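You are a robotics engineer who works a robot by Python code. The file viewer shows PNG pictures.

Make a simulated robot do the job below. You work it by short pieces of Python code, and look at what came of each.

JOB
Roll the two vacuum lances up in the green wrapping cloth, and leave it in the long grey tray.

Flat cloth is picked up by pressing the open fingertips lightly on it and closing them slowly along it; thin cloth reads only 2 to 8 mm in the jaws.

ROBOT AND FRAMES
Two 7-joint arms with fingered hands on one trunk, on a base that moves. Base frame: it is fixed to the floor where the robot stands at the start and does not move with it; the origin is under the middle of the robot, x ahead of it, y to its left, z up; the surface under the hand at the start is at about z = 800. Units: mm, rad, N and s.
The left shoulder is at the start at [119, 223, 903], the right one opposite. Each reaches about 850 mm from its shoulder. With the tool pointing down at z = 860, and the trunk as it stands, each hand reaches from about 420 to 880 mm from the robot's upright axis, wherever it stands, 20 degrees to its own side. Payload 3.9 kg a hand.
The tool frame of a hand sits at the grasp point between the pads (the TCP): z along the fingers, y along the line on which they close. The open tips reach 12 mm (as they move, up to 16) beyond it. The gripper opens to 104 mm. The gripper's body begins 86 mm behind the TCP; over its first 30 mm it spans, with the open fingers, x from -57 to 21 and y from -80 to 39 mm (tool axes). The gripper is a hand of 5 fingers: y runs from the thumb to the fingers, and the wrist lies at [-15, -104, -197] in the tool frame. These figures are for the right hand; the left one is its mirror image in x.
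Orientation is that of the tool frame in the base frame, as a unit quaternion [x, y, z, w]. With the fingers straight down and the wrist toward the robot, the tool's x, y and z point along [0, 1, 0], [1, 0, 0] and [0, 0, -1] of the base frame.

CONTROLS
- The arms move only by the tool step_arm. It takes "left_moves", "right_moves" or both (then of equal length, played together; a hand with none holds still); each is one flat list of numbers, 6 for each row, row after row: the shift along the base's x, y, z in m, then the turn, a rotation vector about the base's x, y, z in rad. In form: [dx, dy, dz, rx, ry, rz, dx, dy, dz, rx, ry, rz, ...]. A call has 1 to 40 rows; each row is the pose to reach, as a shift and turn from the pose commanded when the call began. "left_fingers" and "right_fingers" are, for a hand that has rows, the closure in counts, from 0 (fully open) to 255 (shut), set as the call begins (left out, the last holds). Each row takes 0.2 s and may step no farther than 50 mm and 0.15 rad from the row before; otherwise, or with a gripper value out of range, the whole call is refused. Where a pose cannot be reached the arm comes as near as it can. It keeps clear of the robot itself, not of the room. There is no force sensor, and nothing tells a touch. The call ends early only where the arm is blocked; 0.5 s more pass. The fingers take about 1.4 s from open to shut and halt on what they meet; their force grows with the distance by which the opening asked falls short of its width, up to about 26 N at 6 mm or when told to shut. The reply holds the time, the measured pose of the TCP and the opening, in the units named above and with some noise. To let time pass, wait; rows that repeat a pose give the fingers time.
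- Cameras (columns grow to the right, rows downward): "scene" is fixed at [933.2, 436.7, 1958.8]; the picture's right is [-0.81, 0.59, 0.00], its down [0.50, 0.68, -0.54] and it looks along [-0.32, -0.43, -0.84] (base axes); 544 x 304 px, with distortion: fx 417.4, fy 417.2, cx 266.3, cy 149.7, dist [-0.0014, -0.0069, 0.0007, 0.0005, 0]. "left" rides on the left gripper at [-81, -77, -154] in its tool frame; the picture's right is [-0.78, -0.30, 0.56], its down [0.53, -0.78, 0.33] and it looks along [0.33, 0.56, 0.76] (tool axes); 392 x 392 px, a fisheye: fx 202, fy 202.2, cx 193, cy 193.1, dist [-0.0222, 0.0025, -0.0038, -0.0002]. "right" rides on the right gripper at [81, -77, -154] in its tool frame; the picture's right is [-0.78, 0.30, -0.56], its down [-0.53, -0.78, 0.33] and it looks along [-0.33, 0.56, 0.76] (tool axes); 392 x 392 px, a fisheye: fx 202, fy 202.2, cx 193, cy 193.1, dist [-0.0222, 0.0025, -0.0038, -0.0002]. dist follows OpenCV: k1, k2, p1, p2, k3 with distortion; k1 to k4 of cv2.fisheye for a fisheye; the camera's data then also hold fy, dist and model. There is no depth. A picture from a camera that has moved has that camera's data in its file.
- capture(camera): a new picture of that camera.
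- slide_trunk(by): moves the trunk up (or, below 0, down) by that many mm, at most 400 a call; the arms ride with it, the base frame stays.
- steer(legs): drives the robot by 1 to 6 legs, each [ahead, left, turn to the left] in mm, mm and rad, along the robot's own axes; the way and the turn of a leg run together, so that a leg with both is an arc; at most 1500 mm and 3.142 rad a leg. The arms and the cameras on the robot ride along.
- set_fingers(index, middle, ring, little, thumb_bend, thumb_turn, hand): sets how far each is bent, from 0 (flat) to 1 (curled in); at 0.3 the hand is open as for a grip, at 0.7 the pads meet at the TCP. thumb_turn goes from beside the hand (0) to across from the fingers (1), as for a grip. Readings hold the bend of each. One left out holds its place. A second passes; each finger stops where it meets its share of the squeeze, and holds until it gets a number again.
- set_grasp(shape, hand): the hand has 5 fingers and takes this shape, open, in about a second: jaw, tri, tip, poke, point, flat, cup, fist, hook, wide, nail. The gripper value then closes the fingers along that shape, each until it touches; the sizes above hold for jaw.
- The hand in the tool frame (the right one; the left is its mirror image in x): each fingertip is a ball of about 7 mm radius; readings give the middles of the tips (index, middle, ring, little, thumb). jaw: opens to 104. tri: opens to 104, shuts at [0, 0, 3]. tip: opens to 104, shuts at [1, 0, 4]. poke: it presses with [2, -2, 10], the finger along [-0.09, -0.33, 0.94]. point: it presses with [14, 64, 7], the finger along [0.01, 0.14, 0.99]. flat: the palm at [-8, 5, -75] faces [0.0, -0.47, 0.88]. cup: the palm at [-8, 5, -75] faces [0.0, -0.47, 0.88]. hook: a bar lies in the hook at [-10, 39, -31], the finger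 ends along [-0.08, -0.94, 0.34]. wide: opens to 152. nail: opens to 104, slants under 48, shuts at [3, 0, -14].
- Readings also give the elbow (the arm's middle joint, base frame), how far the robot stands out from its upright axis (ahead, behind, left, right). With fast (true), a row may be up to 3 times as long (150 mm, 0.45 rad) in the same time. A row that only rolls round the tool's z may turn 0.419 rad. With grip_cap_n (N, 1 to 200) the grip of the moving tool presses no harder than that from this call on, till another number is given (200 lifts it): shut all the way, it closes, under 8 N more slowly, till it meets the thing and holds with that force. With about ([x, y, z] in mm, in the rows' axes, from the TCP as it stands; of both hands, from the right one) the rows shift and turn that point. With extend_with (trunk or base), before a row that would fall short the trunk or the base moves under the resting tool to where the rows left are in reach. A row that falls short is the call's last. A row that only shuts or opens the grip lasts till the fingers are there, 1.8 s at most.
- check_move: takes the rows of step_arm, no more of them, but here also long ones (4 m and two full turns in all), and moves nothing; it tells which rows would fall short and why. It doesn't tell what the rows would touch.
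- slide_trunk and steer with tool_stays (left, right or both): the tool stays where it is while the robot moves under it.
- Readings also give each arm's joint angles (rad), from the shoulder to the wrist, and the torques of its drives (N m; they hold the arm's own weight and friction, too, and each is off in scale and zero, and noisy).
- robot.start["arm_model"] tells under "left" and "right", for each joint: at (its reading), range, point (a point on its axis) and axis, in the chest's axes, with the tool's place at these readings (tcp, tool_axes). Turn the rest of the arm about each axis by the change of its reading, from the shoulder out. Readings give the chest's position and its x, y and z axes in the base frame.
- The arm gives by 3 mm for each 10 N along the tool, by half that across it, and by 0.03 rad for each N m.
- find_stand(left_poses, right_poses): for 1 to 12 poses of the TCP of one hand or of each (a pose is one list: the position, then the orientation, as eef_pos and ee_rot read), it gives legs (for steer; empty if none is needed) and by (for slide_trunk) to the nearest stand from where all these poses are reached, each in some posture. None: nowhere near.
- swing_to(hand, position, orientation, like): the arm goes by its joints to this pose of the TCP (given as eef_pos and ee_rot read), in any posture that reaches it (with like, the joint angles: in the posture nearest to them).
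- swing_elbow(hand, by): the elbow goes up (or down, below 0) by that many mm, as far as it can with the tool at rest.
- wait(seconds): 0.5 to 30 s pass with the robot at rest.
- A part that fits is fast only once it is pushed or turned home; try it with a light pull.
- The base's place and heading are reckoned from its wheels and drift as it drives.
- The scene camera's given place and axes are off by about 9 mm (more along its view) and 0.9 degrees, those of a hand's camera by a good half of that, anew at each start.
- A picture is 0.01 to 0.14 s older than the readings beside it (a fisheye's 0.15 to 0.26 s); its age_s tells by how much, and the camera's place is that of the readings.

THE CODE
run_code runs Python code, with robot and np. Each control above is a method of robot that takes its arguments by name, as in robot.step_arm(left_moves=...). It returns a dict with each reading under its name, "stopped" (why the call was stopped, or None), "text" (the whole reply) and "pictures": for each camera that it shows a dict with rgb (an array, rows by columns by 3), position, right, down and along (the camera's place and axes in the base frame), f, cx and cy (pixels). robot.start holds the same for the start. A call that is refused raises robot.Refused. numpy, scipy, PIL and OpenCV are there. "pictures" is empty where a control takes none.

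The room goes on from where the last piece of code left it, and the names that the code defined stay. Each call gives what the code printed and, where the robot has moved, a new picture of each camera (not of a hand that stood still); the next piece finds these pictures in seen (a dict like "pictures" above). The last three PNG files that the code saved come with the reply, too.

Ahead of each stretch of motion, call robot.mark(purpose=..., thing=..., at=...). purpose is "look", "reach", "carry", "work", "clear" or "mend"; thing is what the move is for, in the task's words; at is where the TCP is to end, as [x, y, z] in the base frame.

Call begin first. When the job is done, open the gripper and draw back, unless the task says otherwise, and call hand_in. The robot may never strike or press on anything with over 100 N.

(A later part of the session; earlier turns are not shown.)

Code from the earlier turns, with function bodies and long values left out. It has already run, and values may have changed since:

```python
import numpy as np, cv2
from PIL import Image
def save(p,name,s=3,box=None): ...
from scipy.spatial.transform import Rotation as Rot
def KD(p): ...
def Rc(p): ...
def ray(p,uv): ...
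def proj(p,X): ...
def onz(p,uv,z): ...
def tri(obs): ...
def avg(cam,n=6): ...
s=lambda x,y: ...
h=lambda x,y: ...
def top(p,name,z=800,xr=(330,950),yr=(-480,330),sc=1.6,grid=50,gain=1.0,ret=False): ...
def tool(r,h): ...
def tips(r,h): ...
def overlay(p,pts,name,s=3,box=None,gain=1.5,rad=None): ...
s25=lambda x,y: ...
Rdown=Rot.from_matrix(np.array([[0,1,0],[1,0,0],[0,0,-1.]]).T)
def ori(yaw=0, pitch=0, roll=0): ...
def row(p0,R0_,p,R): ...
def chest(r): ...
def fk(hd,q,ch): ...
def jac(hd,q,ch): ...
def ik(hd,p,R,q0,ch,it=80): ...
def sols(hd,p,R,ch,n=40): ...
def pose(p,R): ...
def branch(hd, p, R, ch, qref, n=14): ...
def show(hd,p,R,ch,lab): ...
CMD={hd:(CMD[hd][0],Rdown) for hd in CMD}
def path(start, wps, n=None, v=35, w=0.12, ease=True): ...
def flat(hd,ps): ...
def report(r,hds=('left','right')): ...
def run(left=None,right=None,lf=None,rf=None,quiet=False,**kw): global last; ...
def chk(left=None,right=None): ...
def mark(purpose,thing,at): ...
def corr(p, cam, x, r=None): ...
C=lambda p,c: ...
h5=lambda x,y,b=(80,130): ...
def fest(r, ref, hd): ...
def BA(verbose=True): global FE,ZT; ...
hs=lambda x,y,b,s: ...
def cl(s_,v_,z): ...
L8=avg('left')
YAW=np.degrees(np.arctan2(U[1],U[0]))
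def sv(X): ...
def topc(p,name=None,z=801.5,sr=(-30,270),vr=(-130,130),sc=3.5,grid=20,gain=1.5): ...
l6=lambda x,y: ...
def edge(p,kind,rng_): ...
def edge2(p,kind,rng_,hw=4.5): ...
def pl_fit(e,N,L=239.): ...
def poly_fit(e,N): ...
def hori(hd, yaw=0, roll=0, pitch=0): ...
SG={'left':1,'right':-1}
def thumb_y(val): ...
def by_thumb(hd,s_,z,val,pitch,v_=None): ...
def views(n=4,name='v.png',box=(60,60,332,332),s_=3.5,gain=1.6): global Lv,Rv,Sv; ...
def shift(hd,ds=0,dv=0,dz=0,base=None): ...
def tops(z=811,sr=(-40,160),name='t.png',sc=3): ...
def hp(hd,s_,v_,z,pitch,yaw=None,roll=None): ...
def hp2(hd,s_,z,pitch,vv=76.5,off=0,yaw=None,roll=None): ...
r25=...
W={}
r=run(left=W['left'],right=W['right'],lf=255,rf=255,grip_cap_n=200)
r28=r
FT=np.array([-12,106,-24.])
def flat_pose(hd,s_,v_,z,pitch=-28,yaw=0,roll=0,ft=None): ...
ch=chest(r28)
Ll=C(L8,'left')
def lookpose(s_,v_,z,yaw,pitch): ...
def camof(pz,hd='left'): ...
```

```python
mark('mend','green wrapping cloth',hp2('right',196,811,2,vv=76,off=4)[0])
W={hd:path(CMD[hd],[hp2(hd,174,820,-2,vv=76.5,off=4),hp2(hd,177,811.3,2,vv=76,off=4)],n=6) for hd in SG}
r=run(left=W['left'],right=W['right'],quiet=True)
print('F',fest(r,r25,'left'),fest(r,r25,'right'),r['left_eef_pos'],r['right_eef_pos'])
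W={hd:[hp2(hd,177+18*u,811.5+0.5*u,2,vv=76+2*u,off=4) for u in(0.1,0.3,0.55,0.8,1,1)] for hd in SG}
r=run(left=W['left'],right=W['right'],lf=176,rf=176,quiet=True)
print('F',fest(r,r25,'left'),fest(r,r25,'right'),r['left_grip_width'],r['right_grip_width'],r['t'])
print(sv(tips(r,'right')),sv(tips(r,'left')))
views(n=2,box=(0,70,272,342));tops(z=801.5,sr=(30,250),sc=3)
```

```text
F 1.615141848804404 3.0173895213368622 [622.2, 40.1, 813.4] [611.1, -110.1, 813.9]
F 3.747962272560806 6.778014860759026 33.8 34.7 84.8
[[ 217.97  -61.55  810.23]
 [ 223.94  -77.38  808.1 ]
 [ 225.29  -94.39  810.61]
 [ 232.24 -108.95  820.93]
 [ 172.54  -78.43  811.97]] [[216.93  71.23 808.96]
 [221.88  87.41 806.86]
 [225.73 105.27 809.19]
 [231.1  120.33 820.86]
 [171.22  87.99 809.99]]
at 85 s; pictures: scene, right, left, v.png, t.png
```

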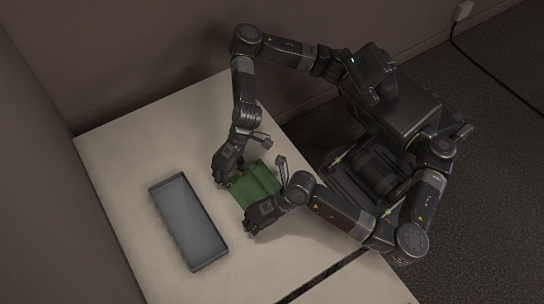

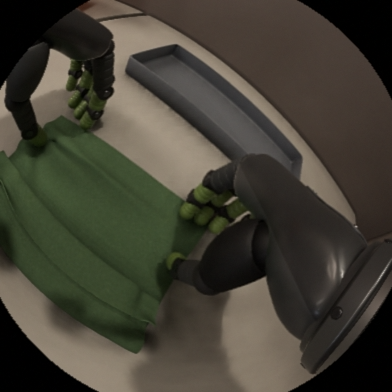

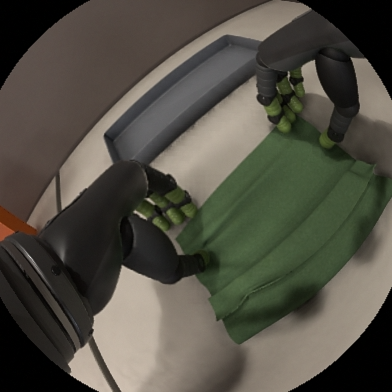

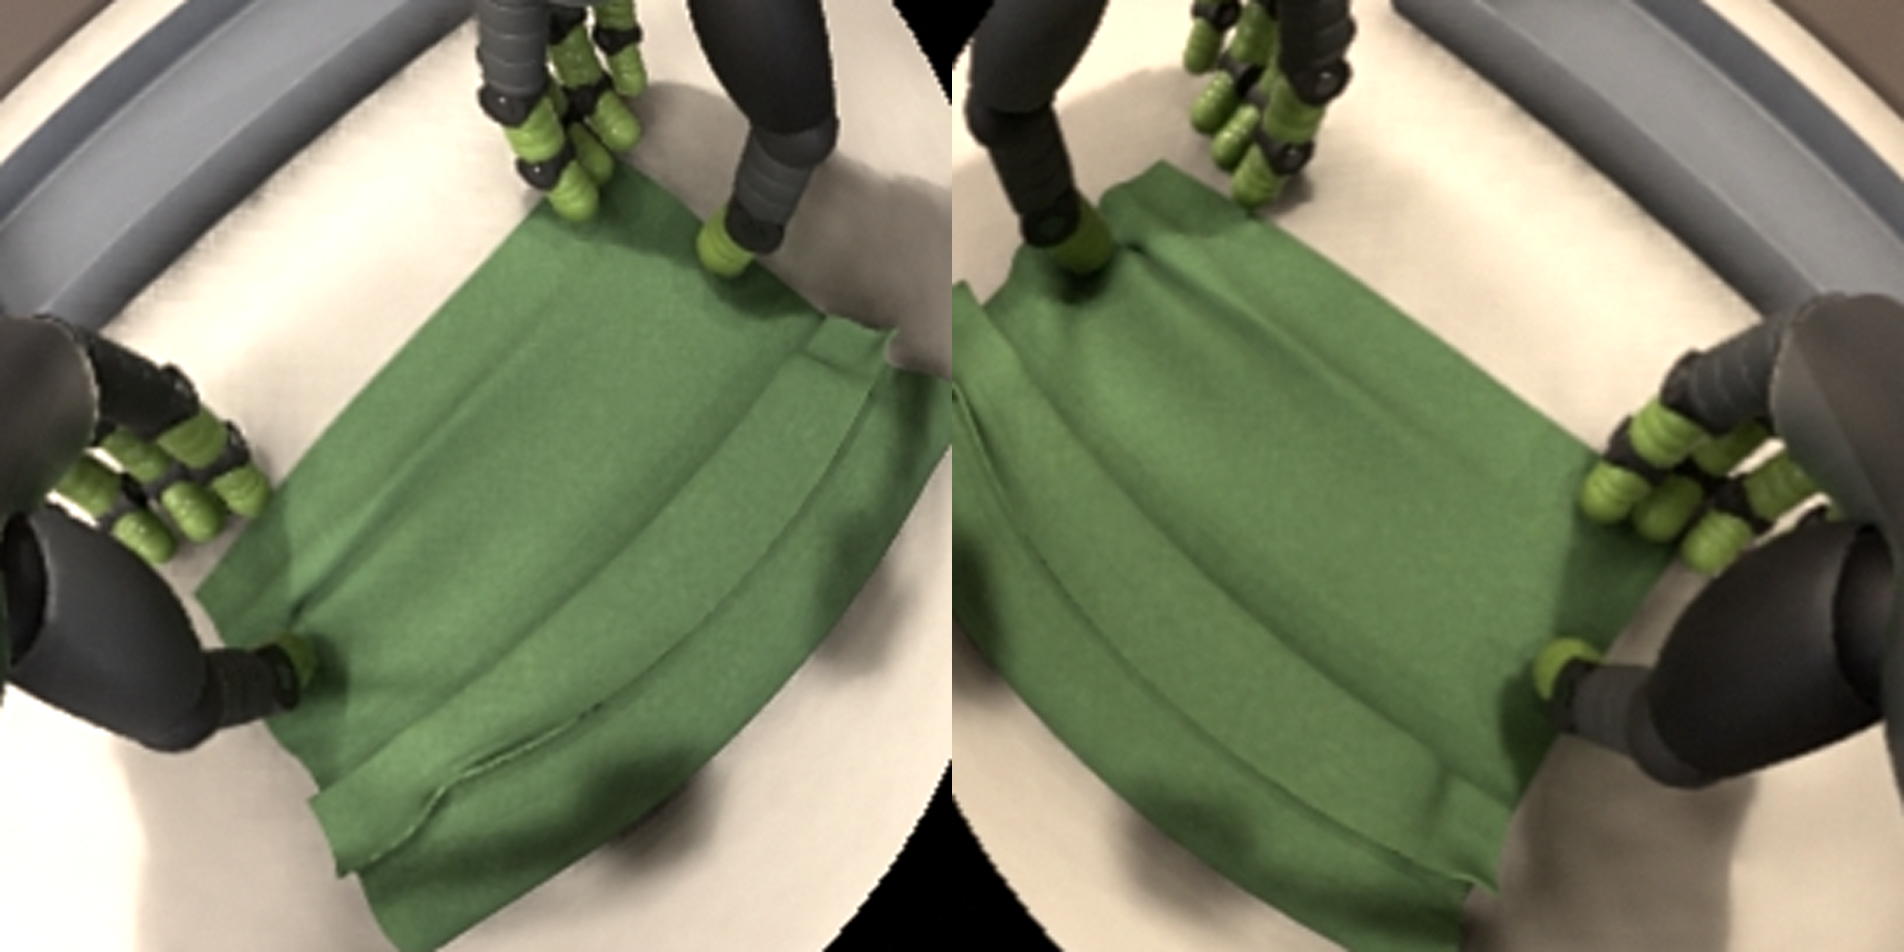

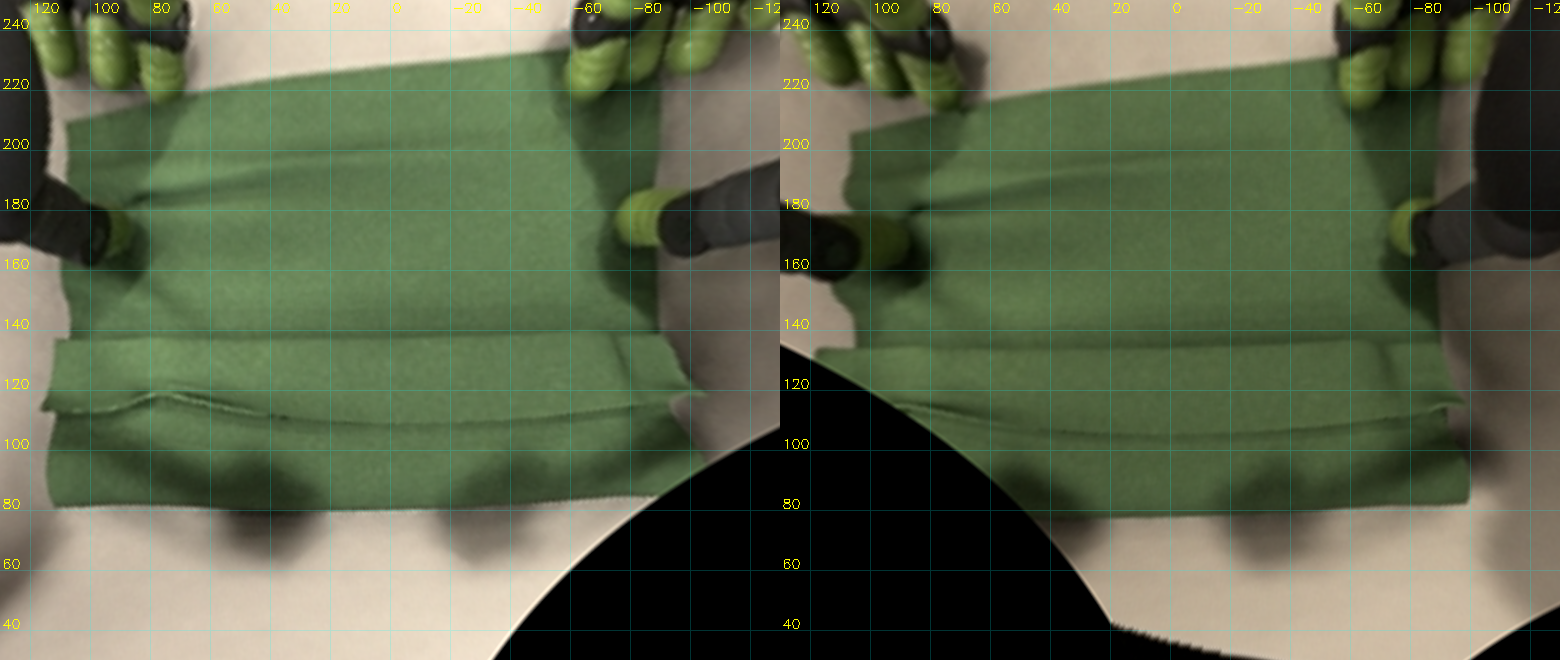

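```python
mark('mend','green wrapping cloth',hp2('left',199,813.5,8,vv=76,off=4)[0])
pl=path(CMD['left'],[hp2('left',190,820,6,vv=77,off=4),hp2('left',177,820,8,vv=76,off=4),hp2('left',175.5,813.8,8,vv=76,off=4)],n=6)
pl+=[hp2('left',175.5+23*u,813.6,8,vv=76+1.5*u,off=4) for u in(0,0.15,0.4,0.7,0.92,1)]
r=run(left=pl,quiet=True)
print('F',fest(r,r25,'left'),fest(r,r25,'right'))
print(sv(tips(r,'left')))
views(n=2,box=(0,70,272,342));tops(z=801.5,sr=(30,250),sc=3)
```

```text
F 3.035159501776348 4.012058675851849
[[217.41  71.8  807.76]
 [219.9   89.32 806.24]
 [226.2  105.83 806.95]
 [232.79 120.91 817.95]
 [174.14  87.13 815.15]]
at 88 s; pictures: scene, left, v.png, t.png
```

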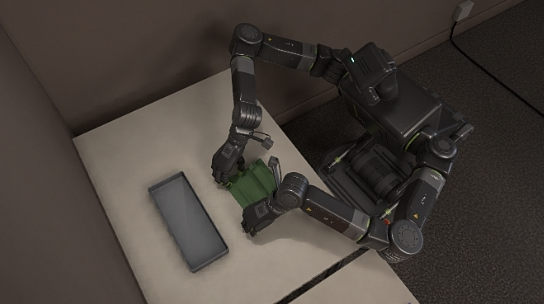

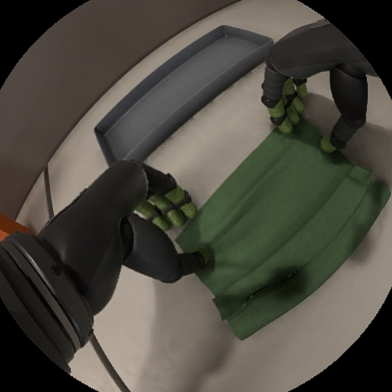

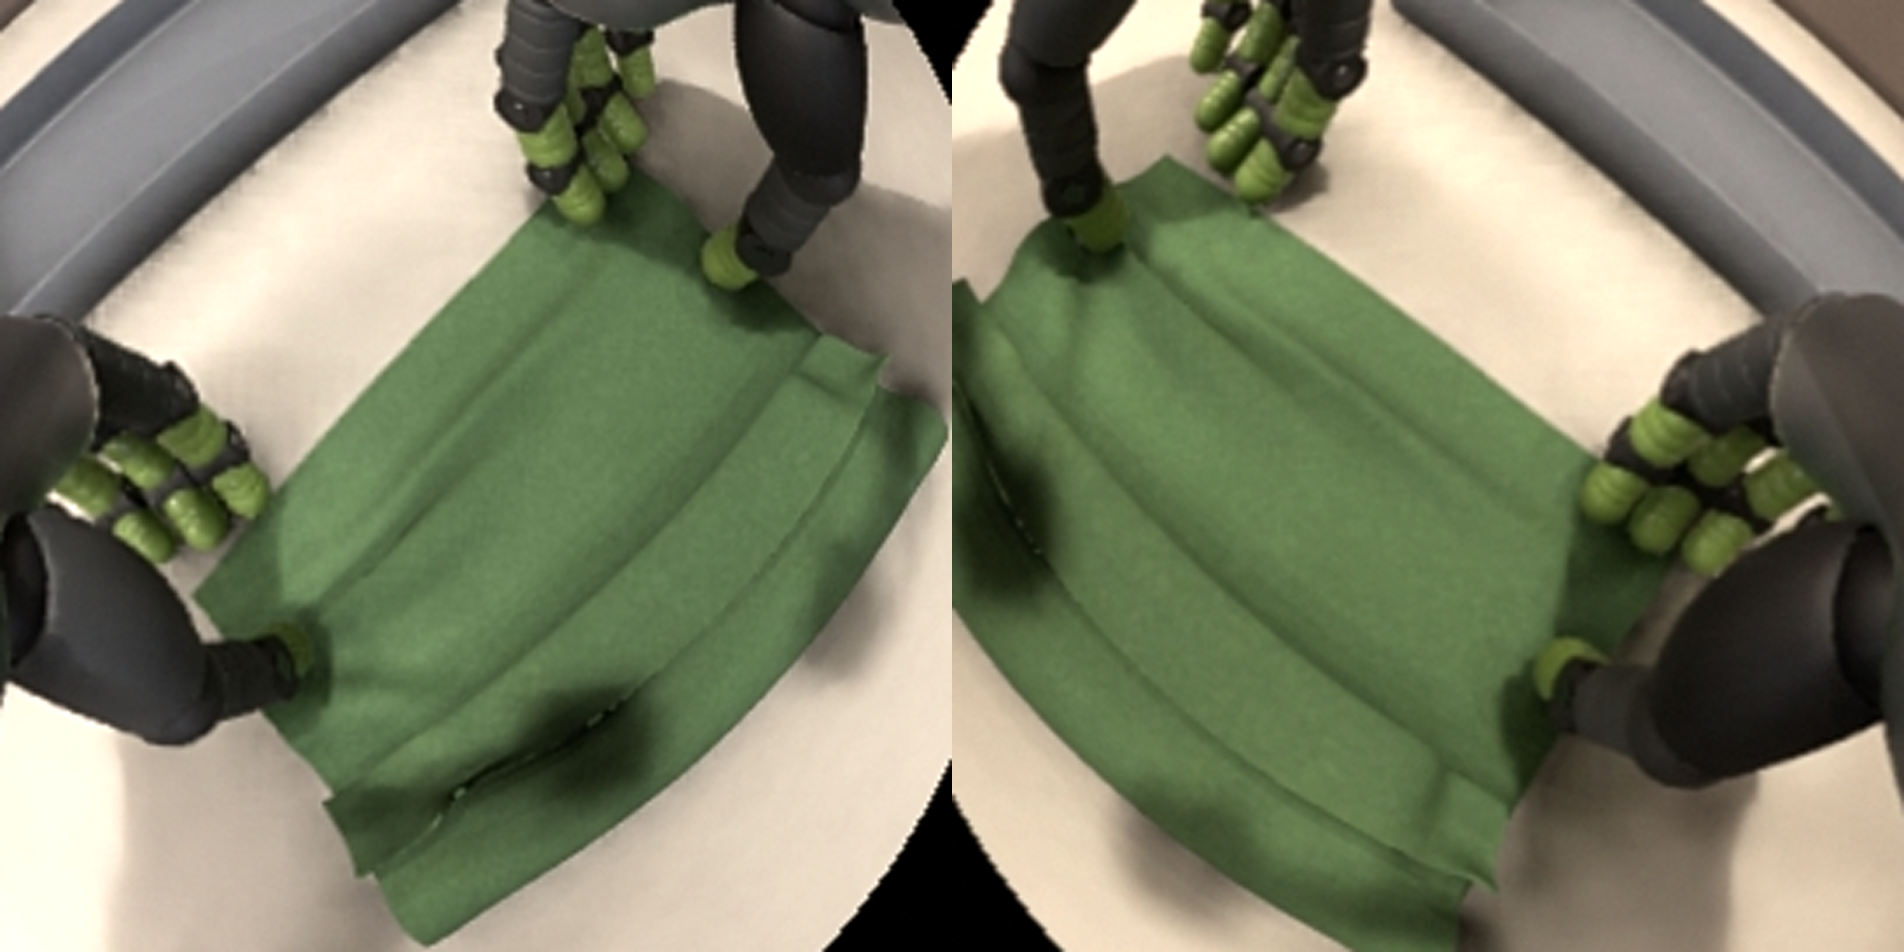

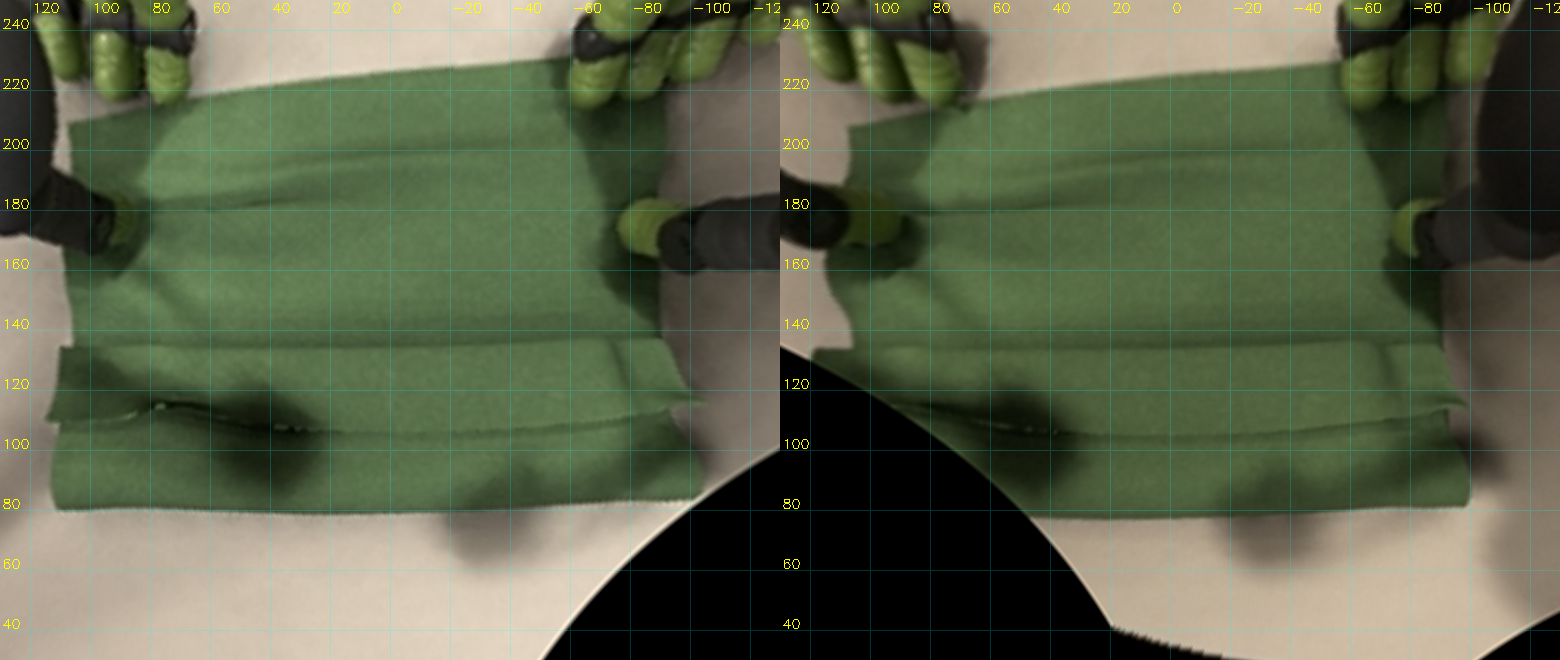

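```python
views(n=8,box=(0,70,272,342))
a=overlay(Lv,None,None,10,(160,205,250,305),gain=2.4);b=overlay(Rv,None,None,10,(0,85,100,185),gain=2.8)
Image.fromarray(np.hstack([a,b])).save('z.png')
```

```text
at 88 s; pictures: v.png, z.png
```

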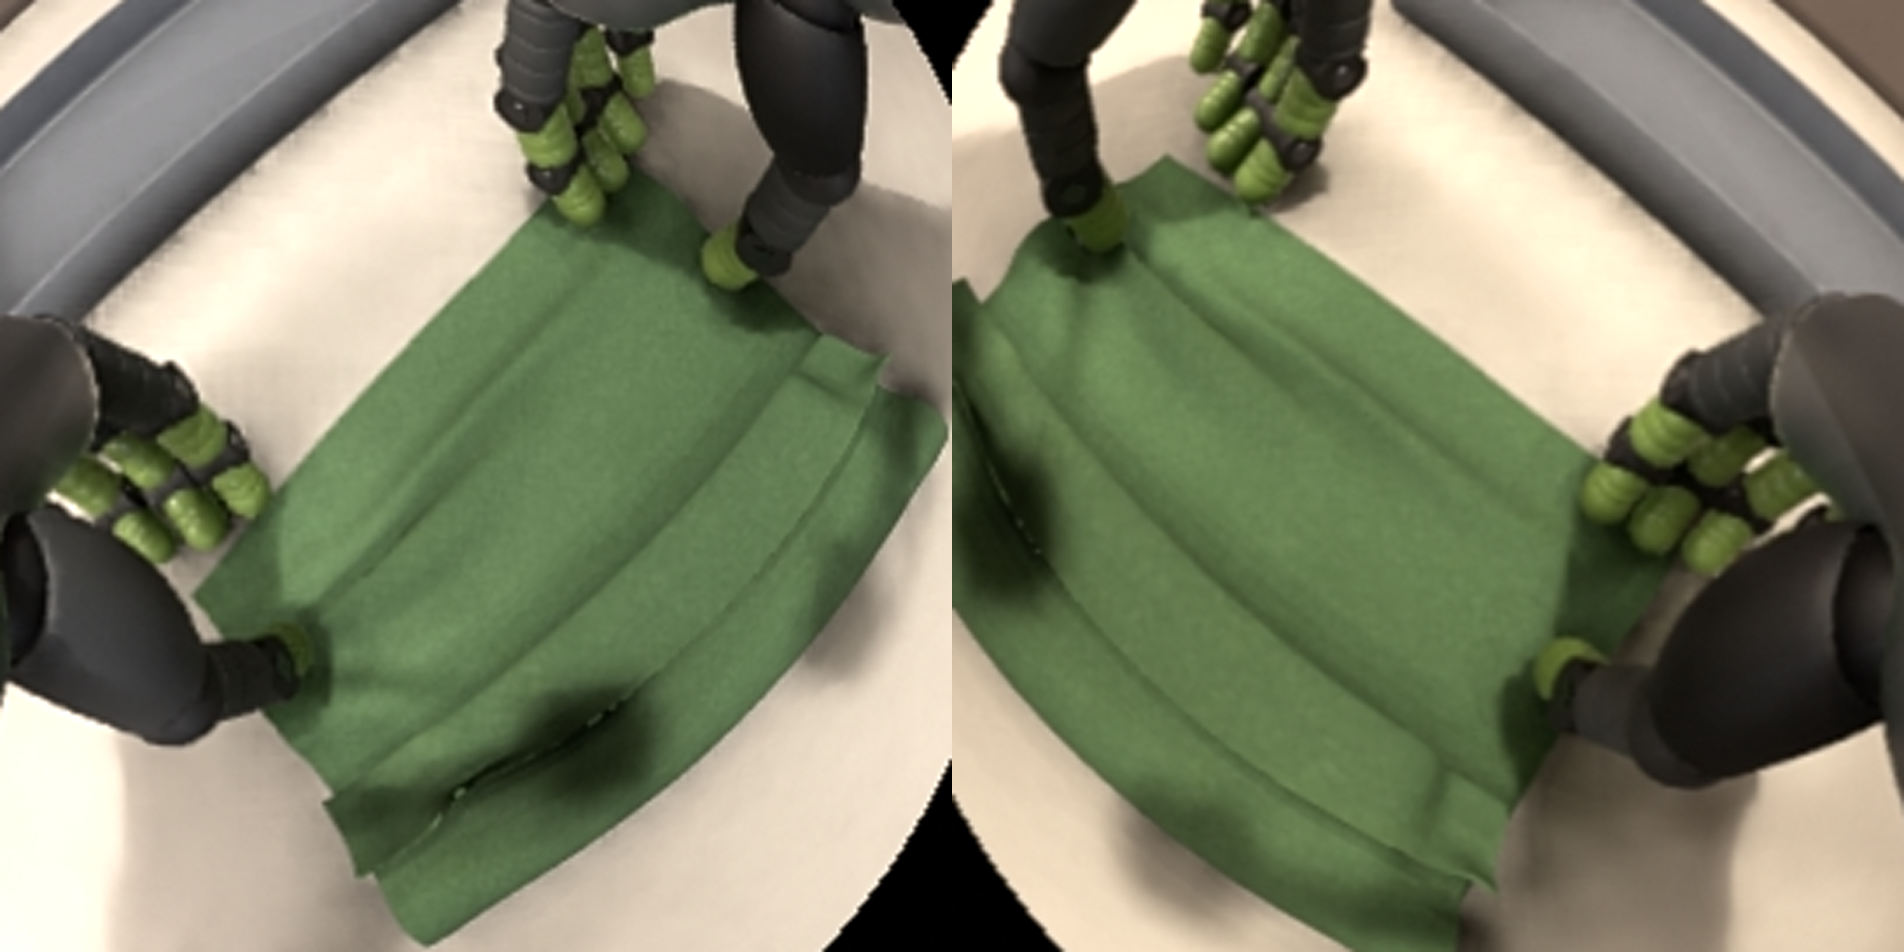

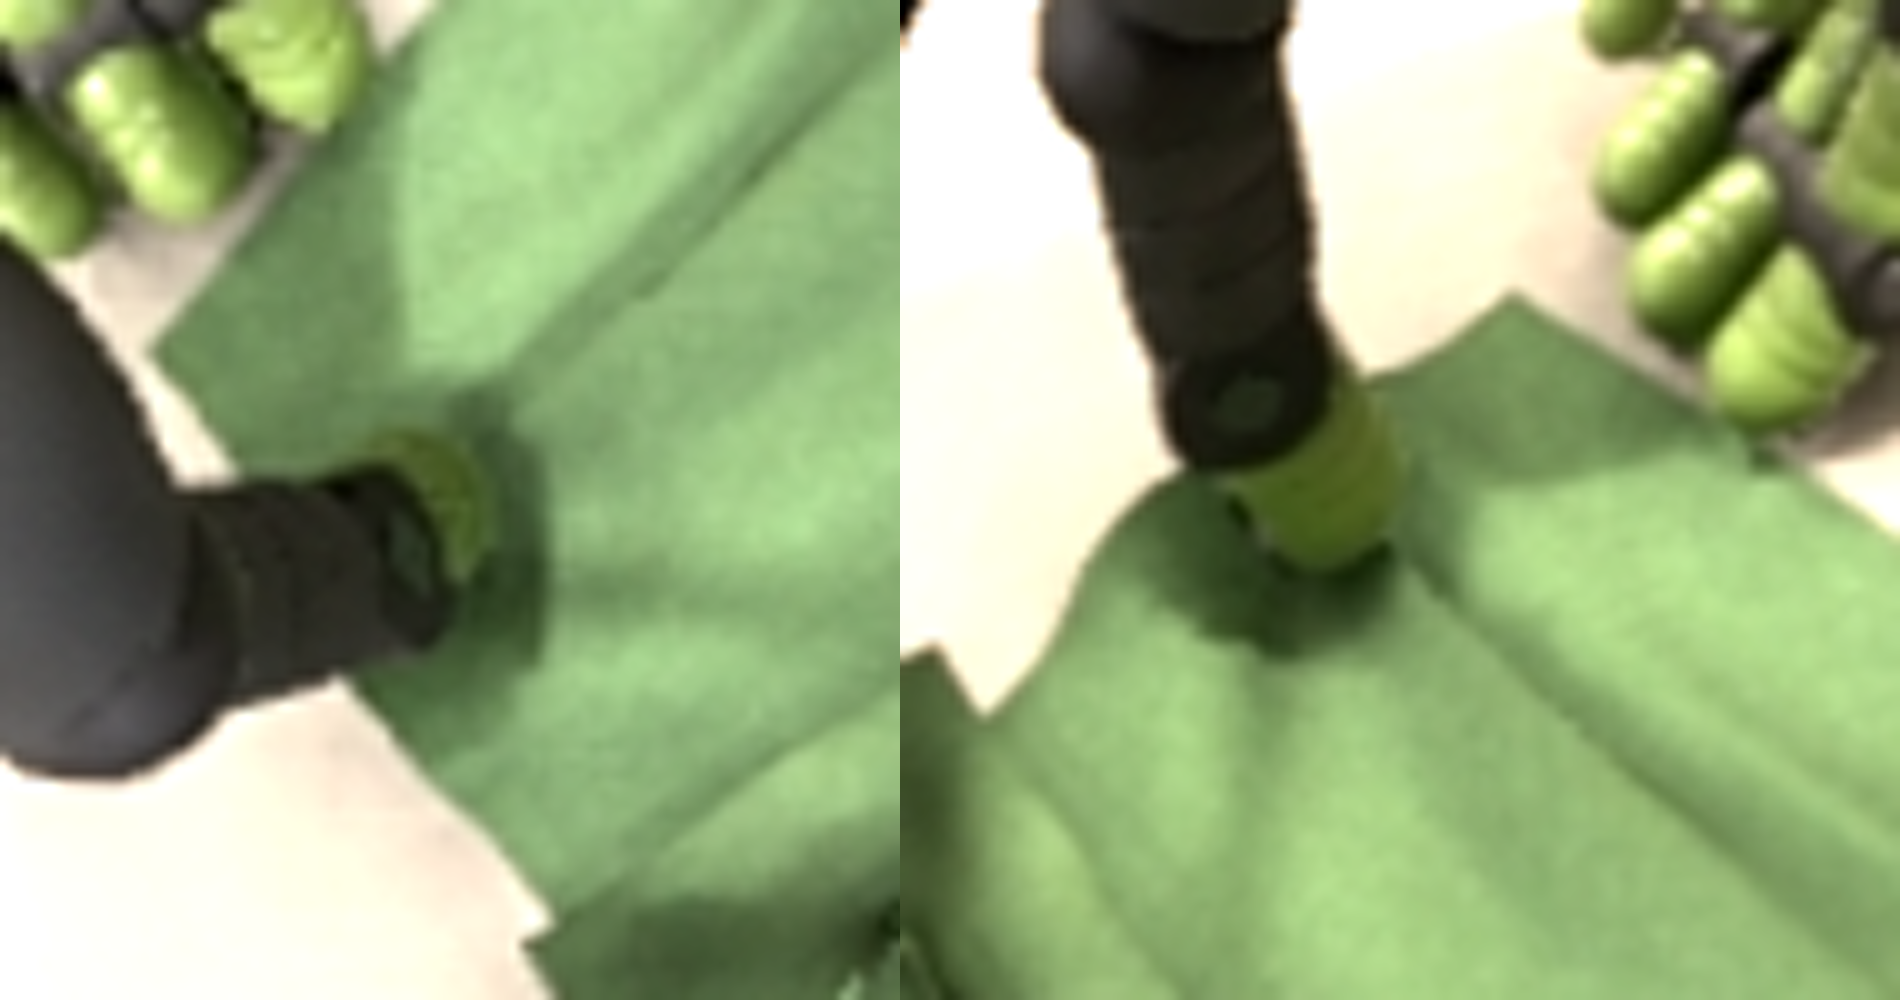

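```python
mark('mend','green wrapping cloth',hp2('left',195,836,8,vv=78,off=4)[0])
r=run(left=path(CMD['left'],[hp2('left',198,822,8,vv=77.5,off=4),hp2('left',195,836,8,vv=78,off=4)],n=5),quiet=True)
print(sv(tips(r,'left')))
views(n=3,box=(0,70,272,342))
a=overlay(Lv,None,None,10,(160,205,250,305),gain=2.0);b=overlay(Rv,None,None,10,(0,65,100,165),gain=2.4)
Image.fromarray(np.hstack([a,b])).save('z.png')
```

```text
[[213.95  72.22 830.6 ]
 [218.47  89.1  829.11]
 [222.74 106.24 829.78]
 [229.36 121.33 840.76]
 [170.7   87.55 838.12]]
at 90 s; pictures: scene, left, v.png, z.png
```

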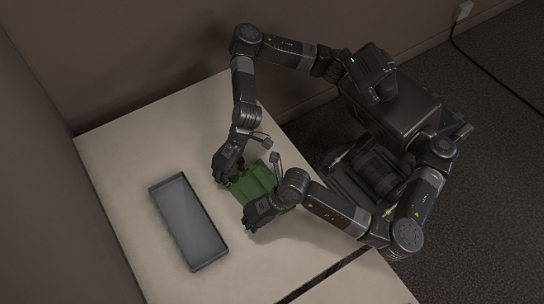

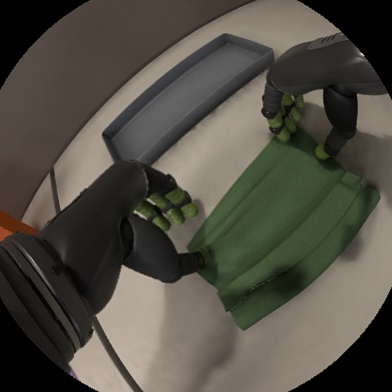

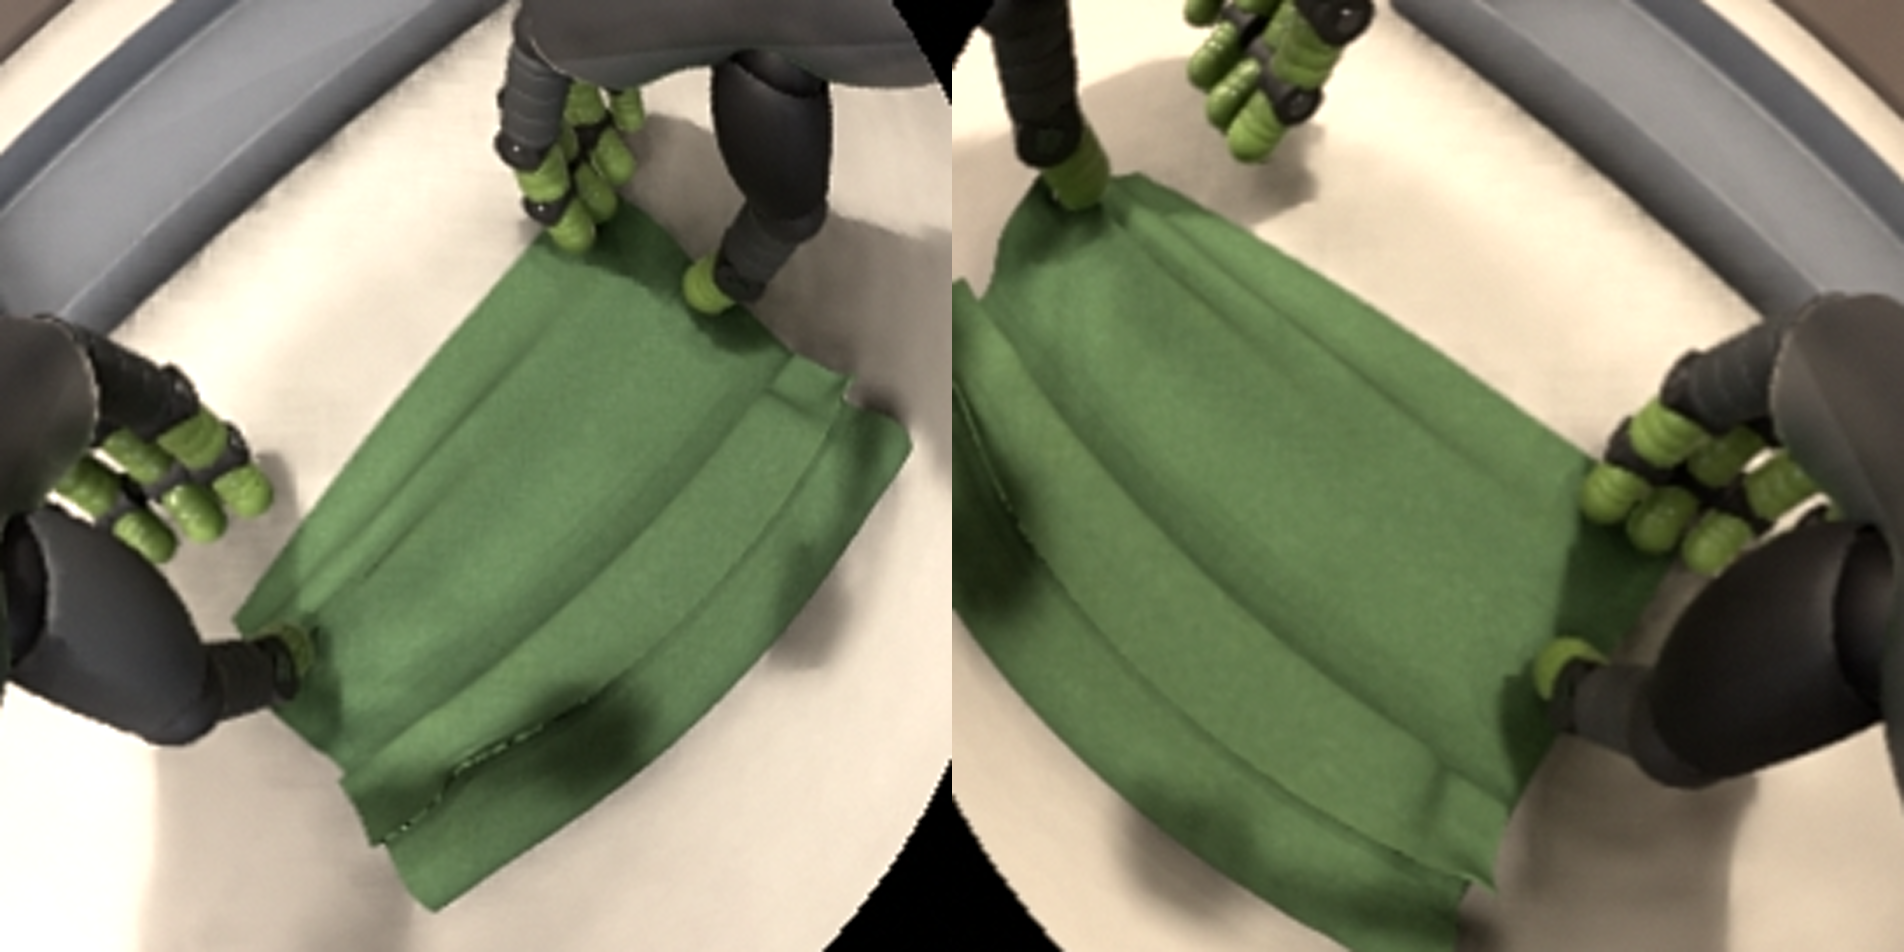

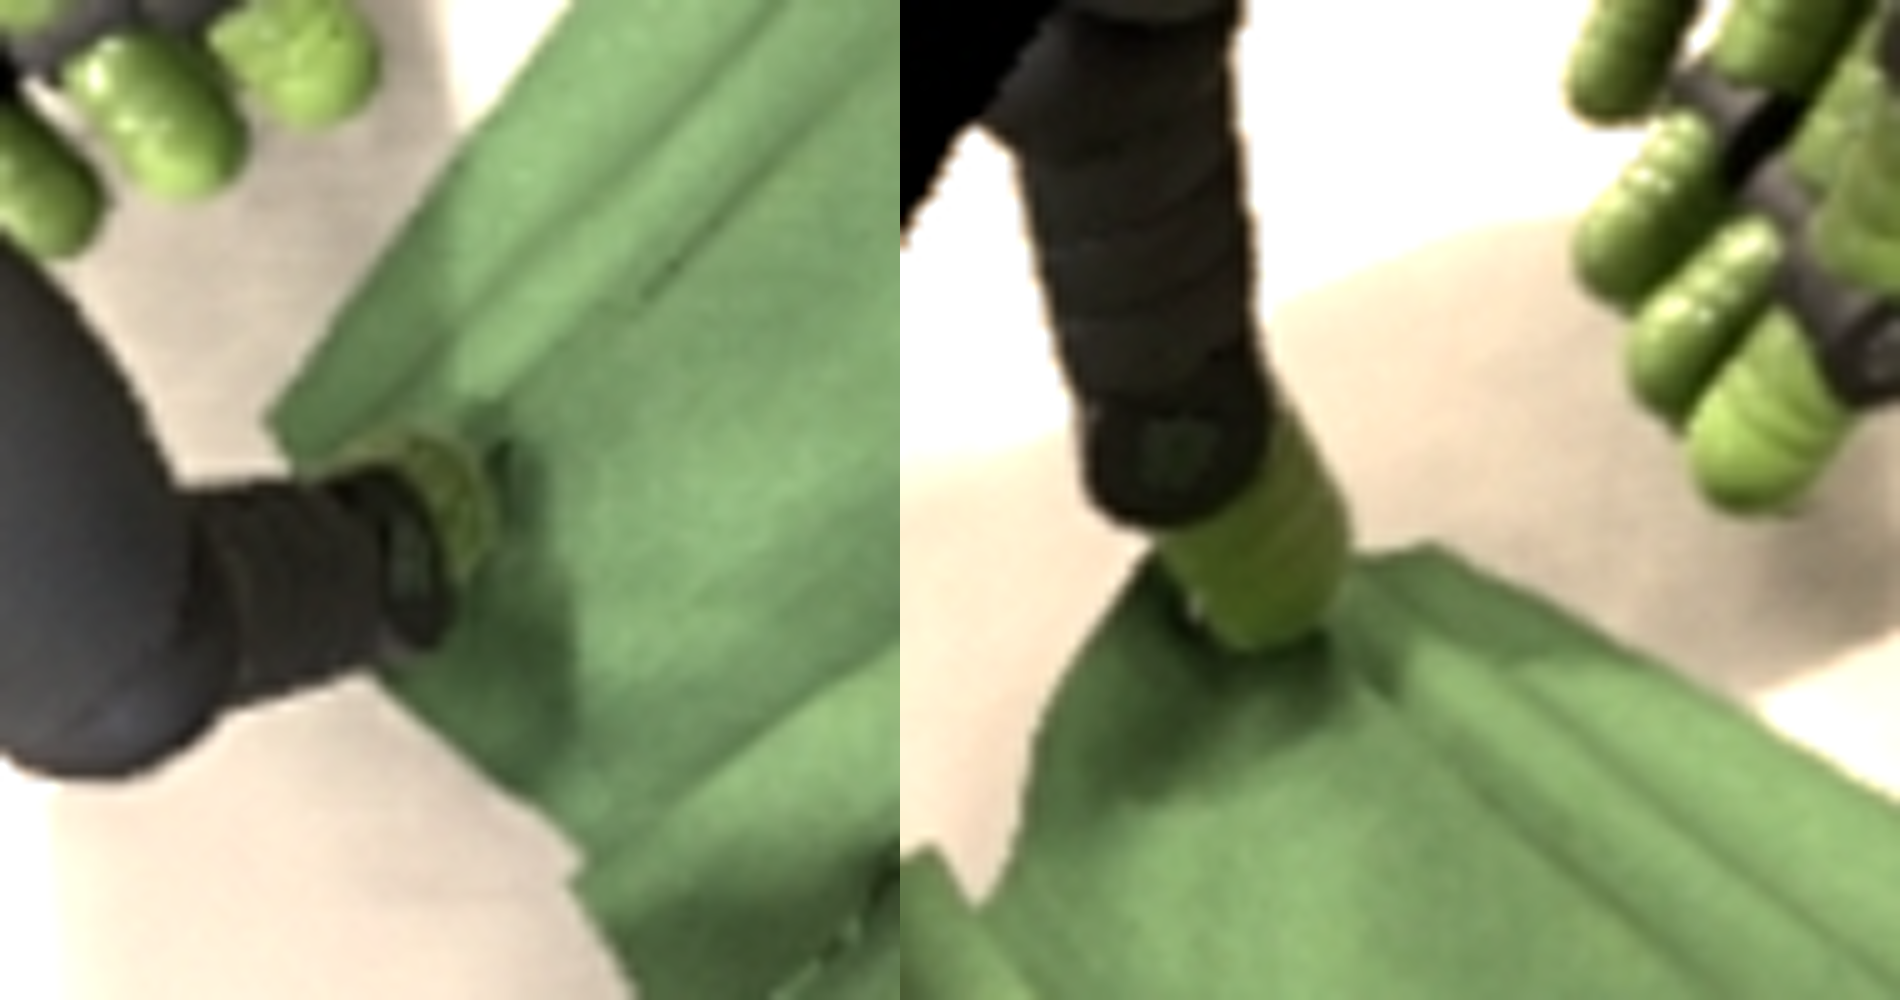

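```python
mark('mend','green wrapping cloth',hp2('left',186,812,10,vv=79,off=4)[0])
r=run(left=path(CMD['left'],[hp2('left',198,821,-6,vv=78,off=4)],n=5),quiet=True)
r=run(left=[hp2('left',194,819.5,-6,vv=78.5,off=4),hp2('left',188,818,-4,vv=79,off=4),hp2('left',186,817,0,vv=79,off=4),hp2('left',186,814,5,vv=79,off=4),hp2('left',186,811,9,vv=79,off=4),hp2('left',186,809,10,vv=79,off=4)],lf=236,quiet=True)
print('F',fest(r,r25,'left'),r['left_grip_width']);print(sv(tips(r,'left')))
views(n=3,box=(0,70,272,342))
a=overlay(Lv,None,None,10,(160,185,250,285),gain=2.0);b=overlay(Rv,None,None,10,(10,75,110,175),gain=2.4)
Image.fromarray(np.hstack([a,b])).save('z.png')
```

```text
F 4.64492532842768 7.4
[[191.46  77.05 807.96]
 [193.75  95.27 807.39]
 [195.77 111.07 806.09]
 [203.23 126.28 815.15]
 [182.33  84.57 811.79]]
at 93 s; pictures: scene, left, v.png, z.png
```

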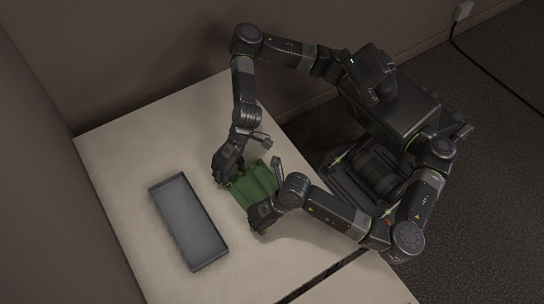

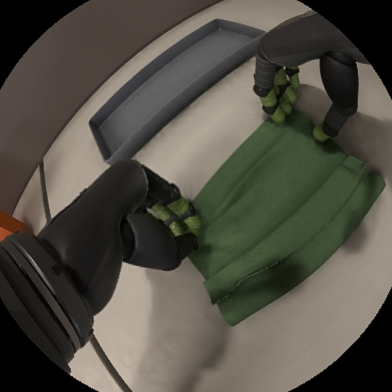

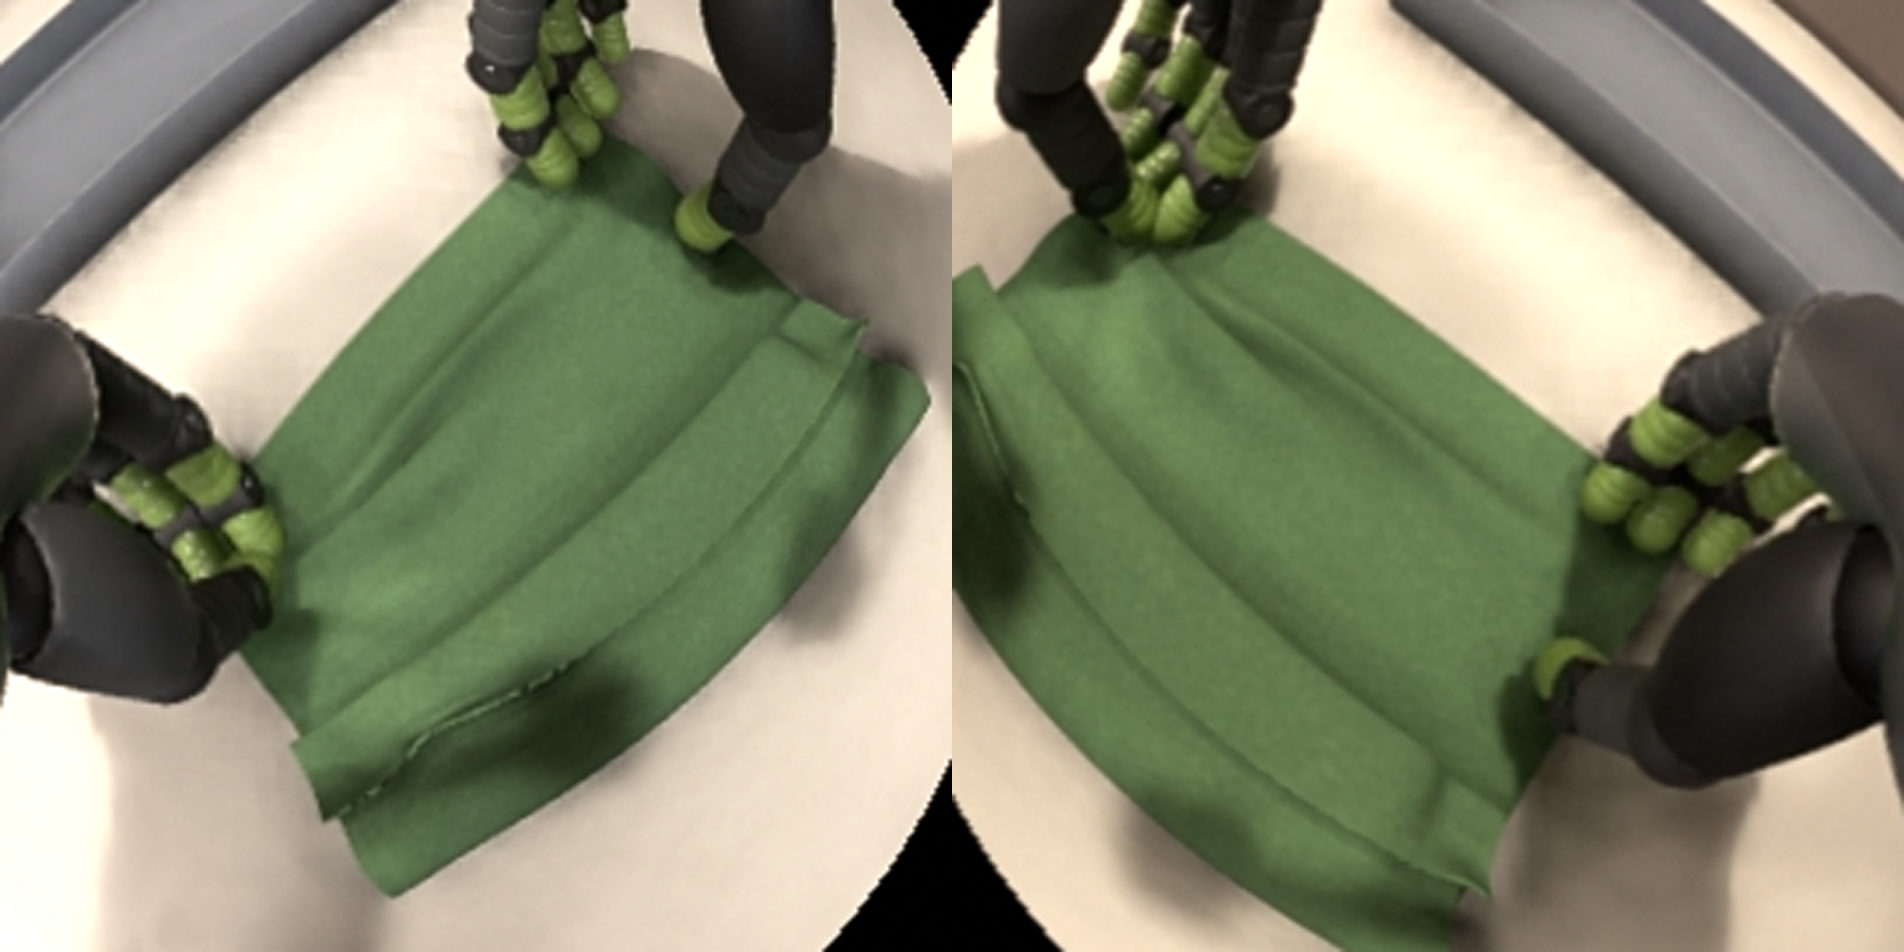

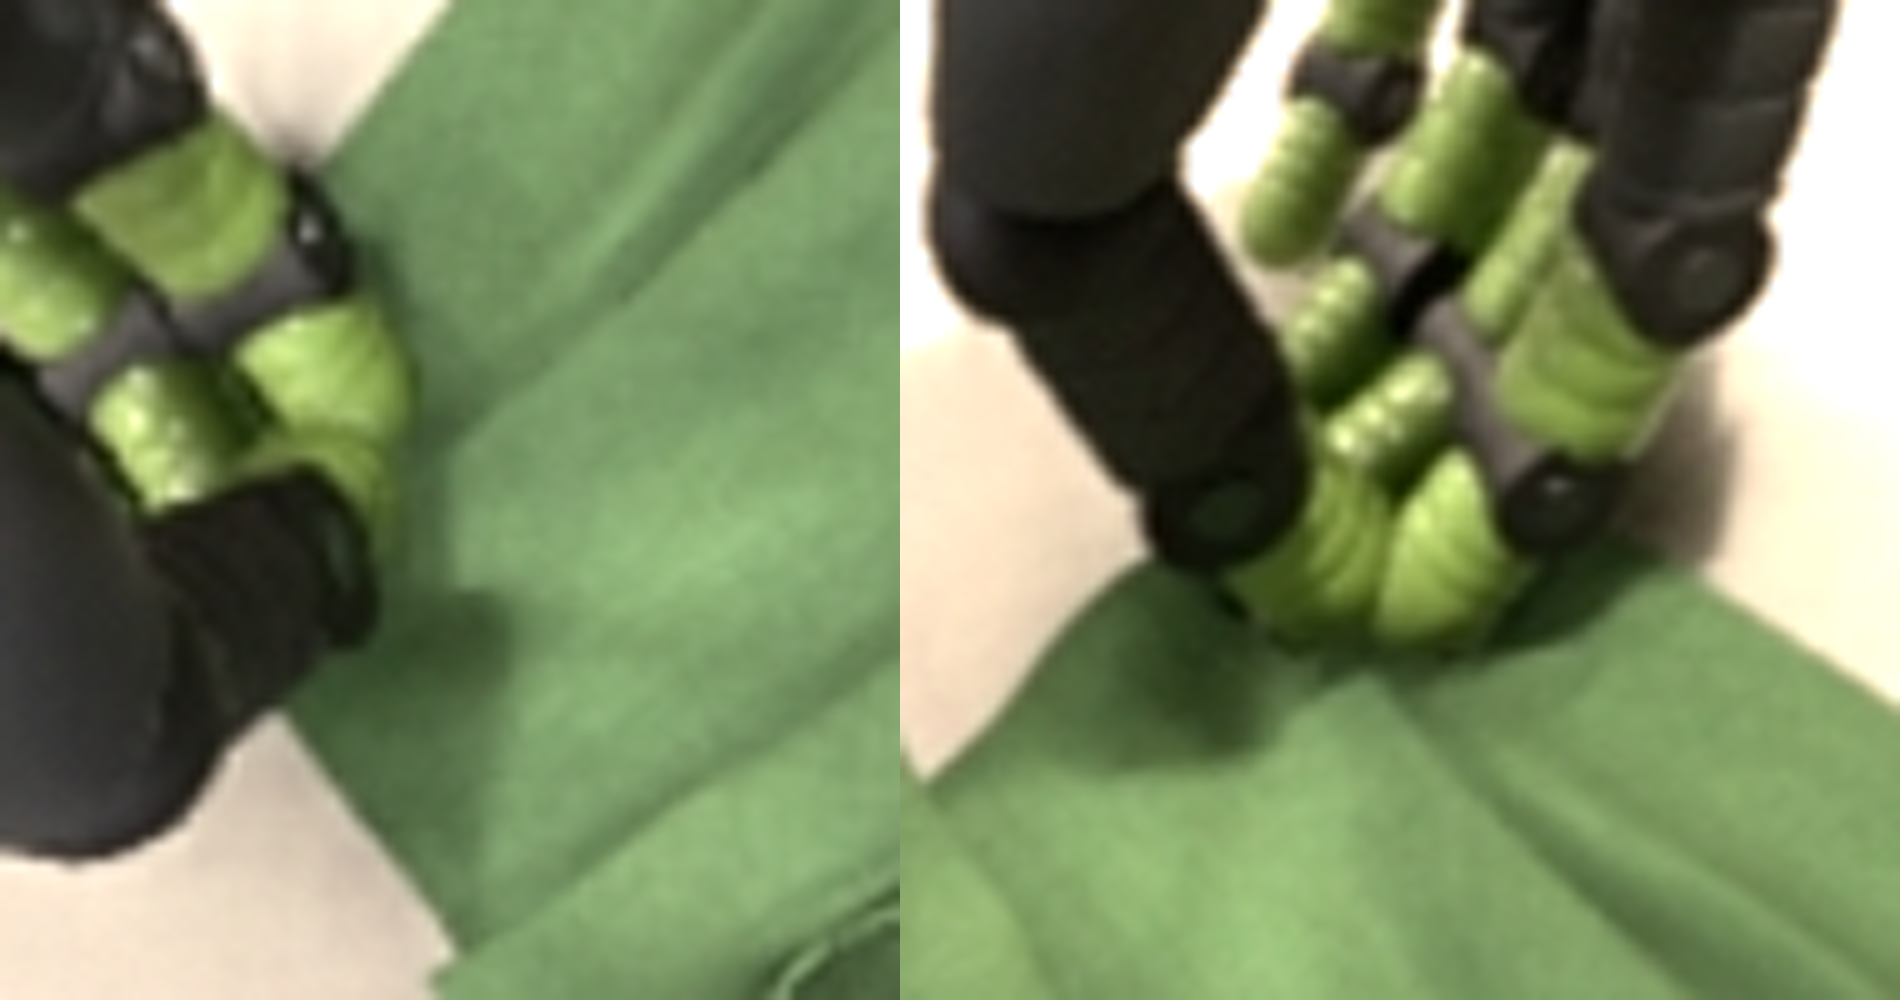

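```python
mark('mend','green wrapping cloth',hp2('left',186,806,10,vv=79,off=4)[0])
r=run(left=[hp2('left',186,807.5,10,vv=79,off=4,roll=4),hp2('left',186,806,10,vv=79,off=4,roll=2)],quiet=True)
print('F',fest(r,r25,'left'));print(sv(tips(r,'left')))
r=robot.set_fingers(thumb_bend=0.40,hand='left');report(r,['left'])
print('F',fest(r,r25,'left'));print(sv(tips(r,'left')))
views(n=3,box=(0,70,272,342))
a=overlay(Lv,None,None,10,(160,185,250,305),gain=2.0);b=overlay(Rv,None,None,10,(0,75,100,195),gain=2.4)
Image.fromarray(np.hstack([a,b])).save('z.png')
```

```text
F 13.543688737128809
[[189.91  77.36 808.17]
 [193.4   95.1  808.34]
 [194.48 109.85 809.49]
 [202.38 125.24 820.74]
 [175.27  86.95 811.62]]
t 95.0 stopped None
left pos [632.7  42.6 810.8] err [1.12 0.87 4.8 ] roterr [-0.2   0.14  0.05] grip 20.6 
   q [2.07, 0.435, -1.349, 1.513, 1.365, -1.452, 0.799] tau [13.2, -0.2, 5.18, -0.44, -0.14, -0.47, -0.23] elbow [421.8, 342.1, 943.8]
   tips [[-4.9, 2.3, 1.7], [10.1, 2.9, 0.6], [26.4, 2.4, -0.1], [42.9, 4.2, -11.7], [1.9, -32.6, 2.8]] bend [0.72, 0.72, 0.71, 0.71, 0.51, 1.0]
F 10.84381234162518
[[187.89  78.61 809.12]
 [191.89  93.12 808.93]
 [195.03 109.13 808.44]
 [202.42 125.23 818.25]
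 [155.67  93.03 813.46]]
at 95 s; pictures: scene, left, v.png, z.png
```

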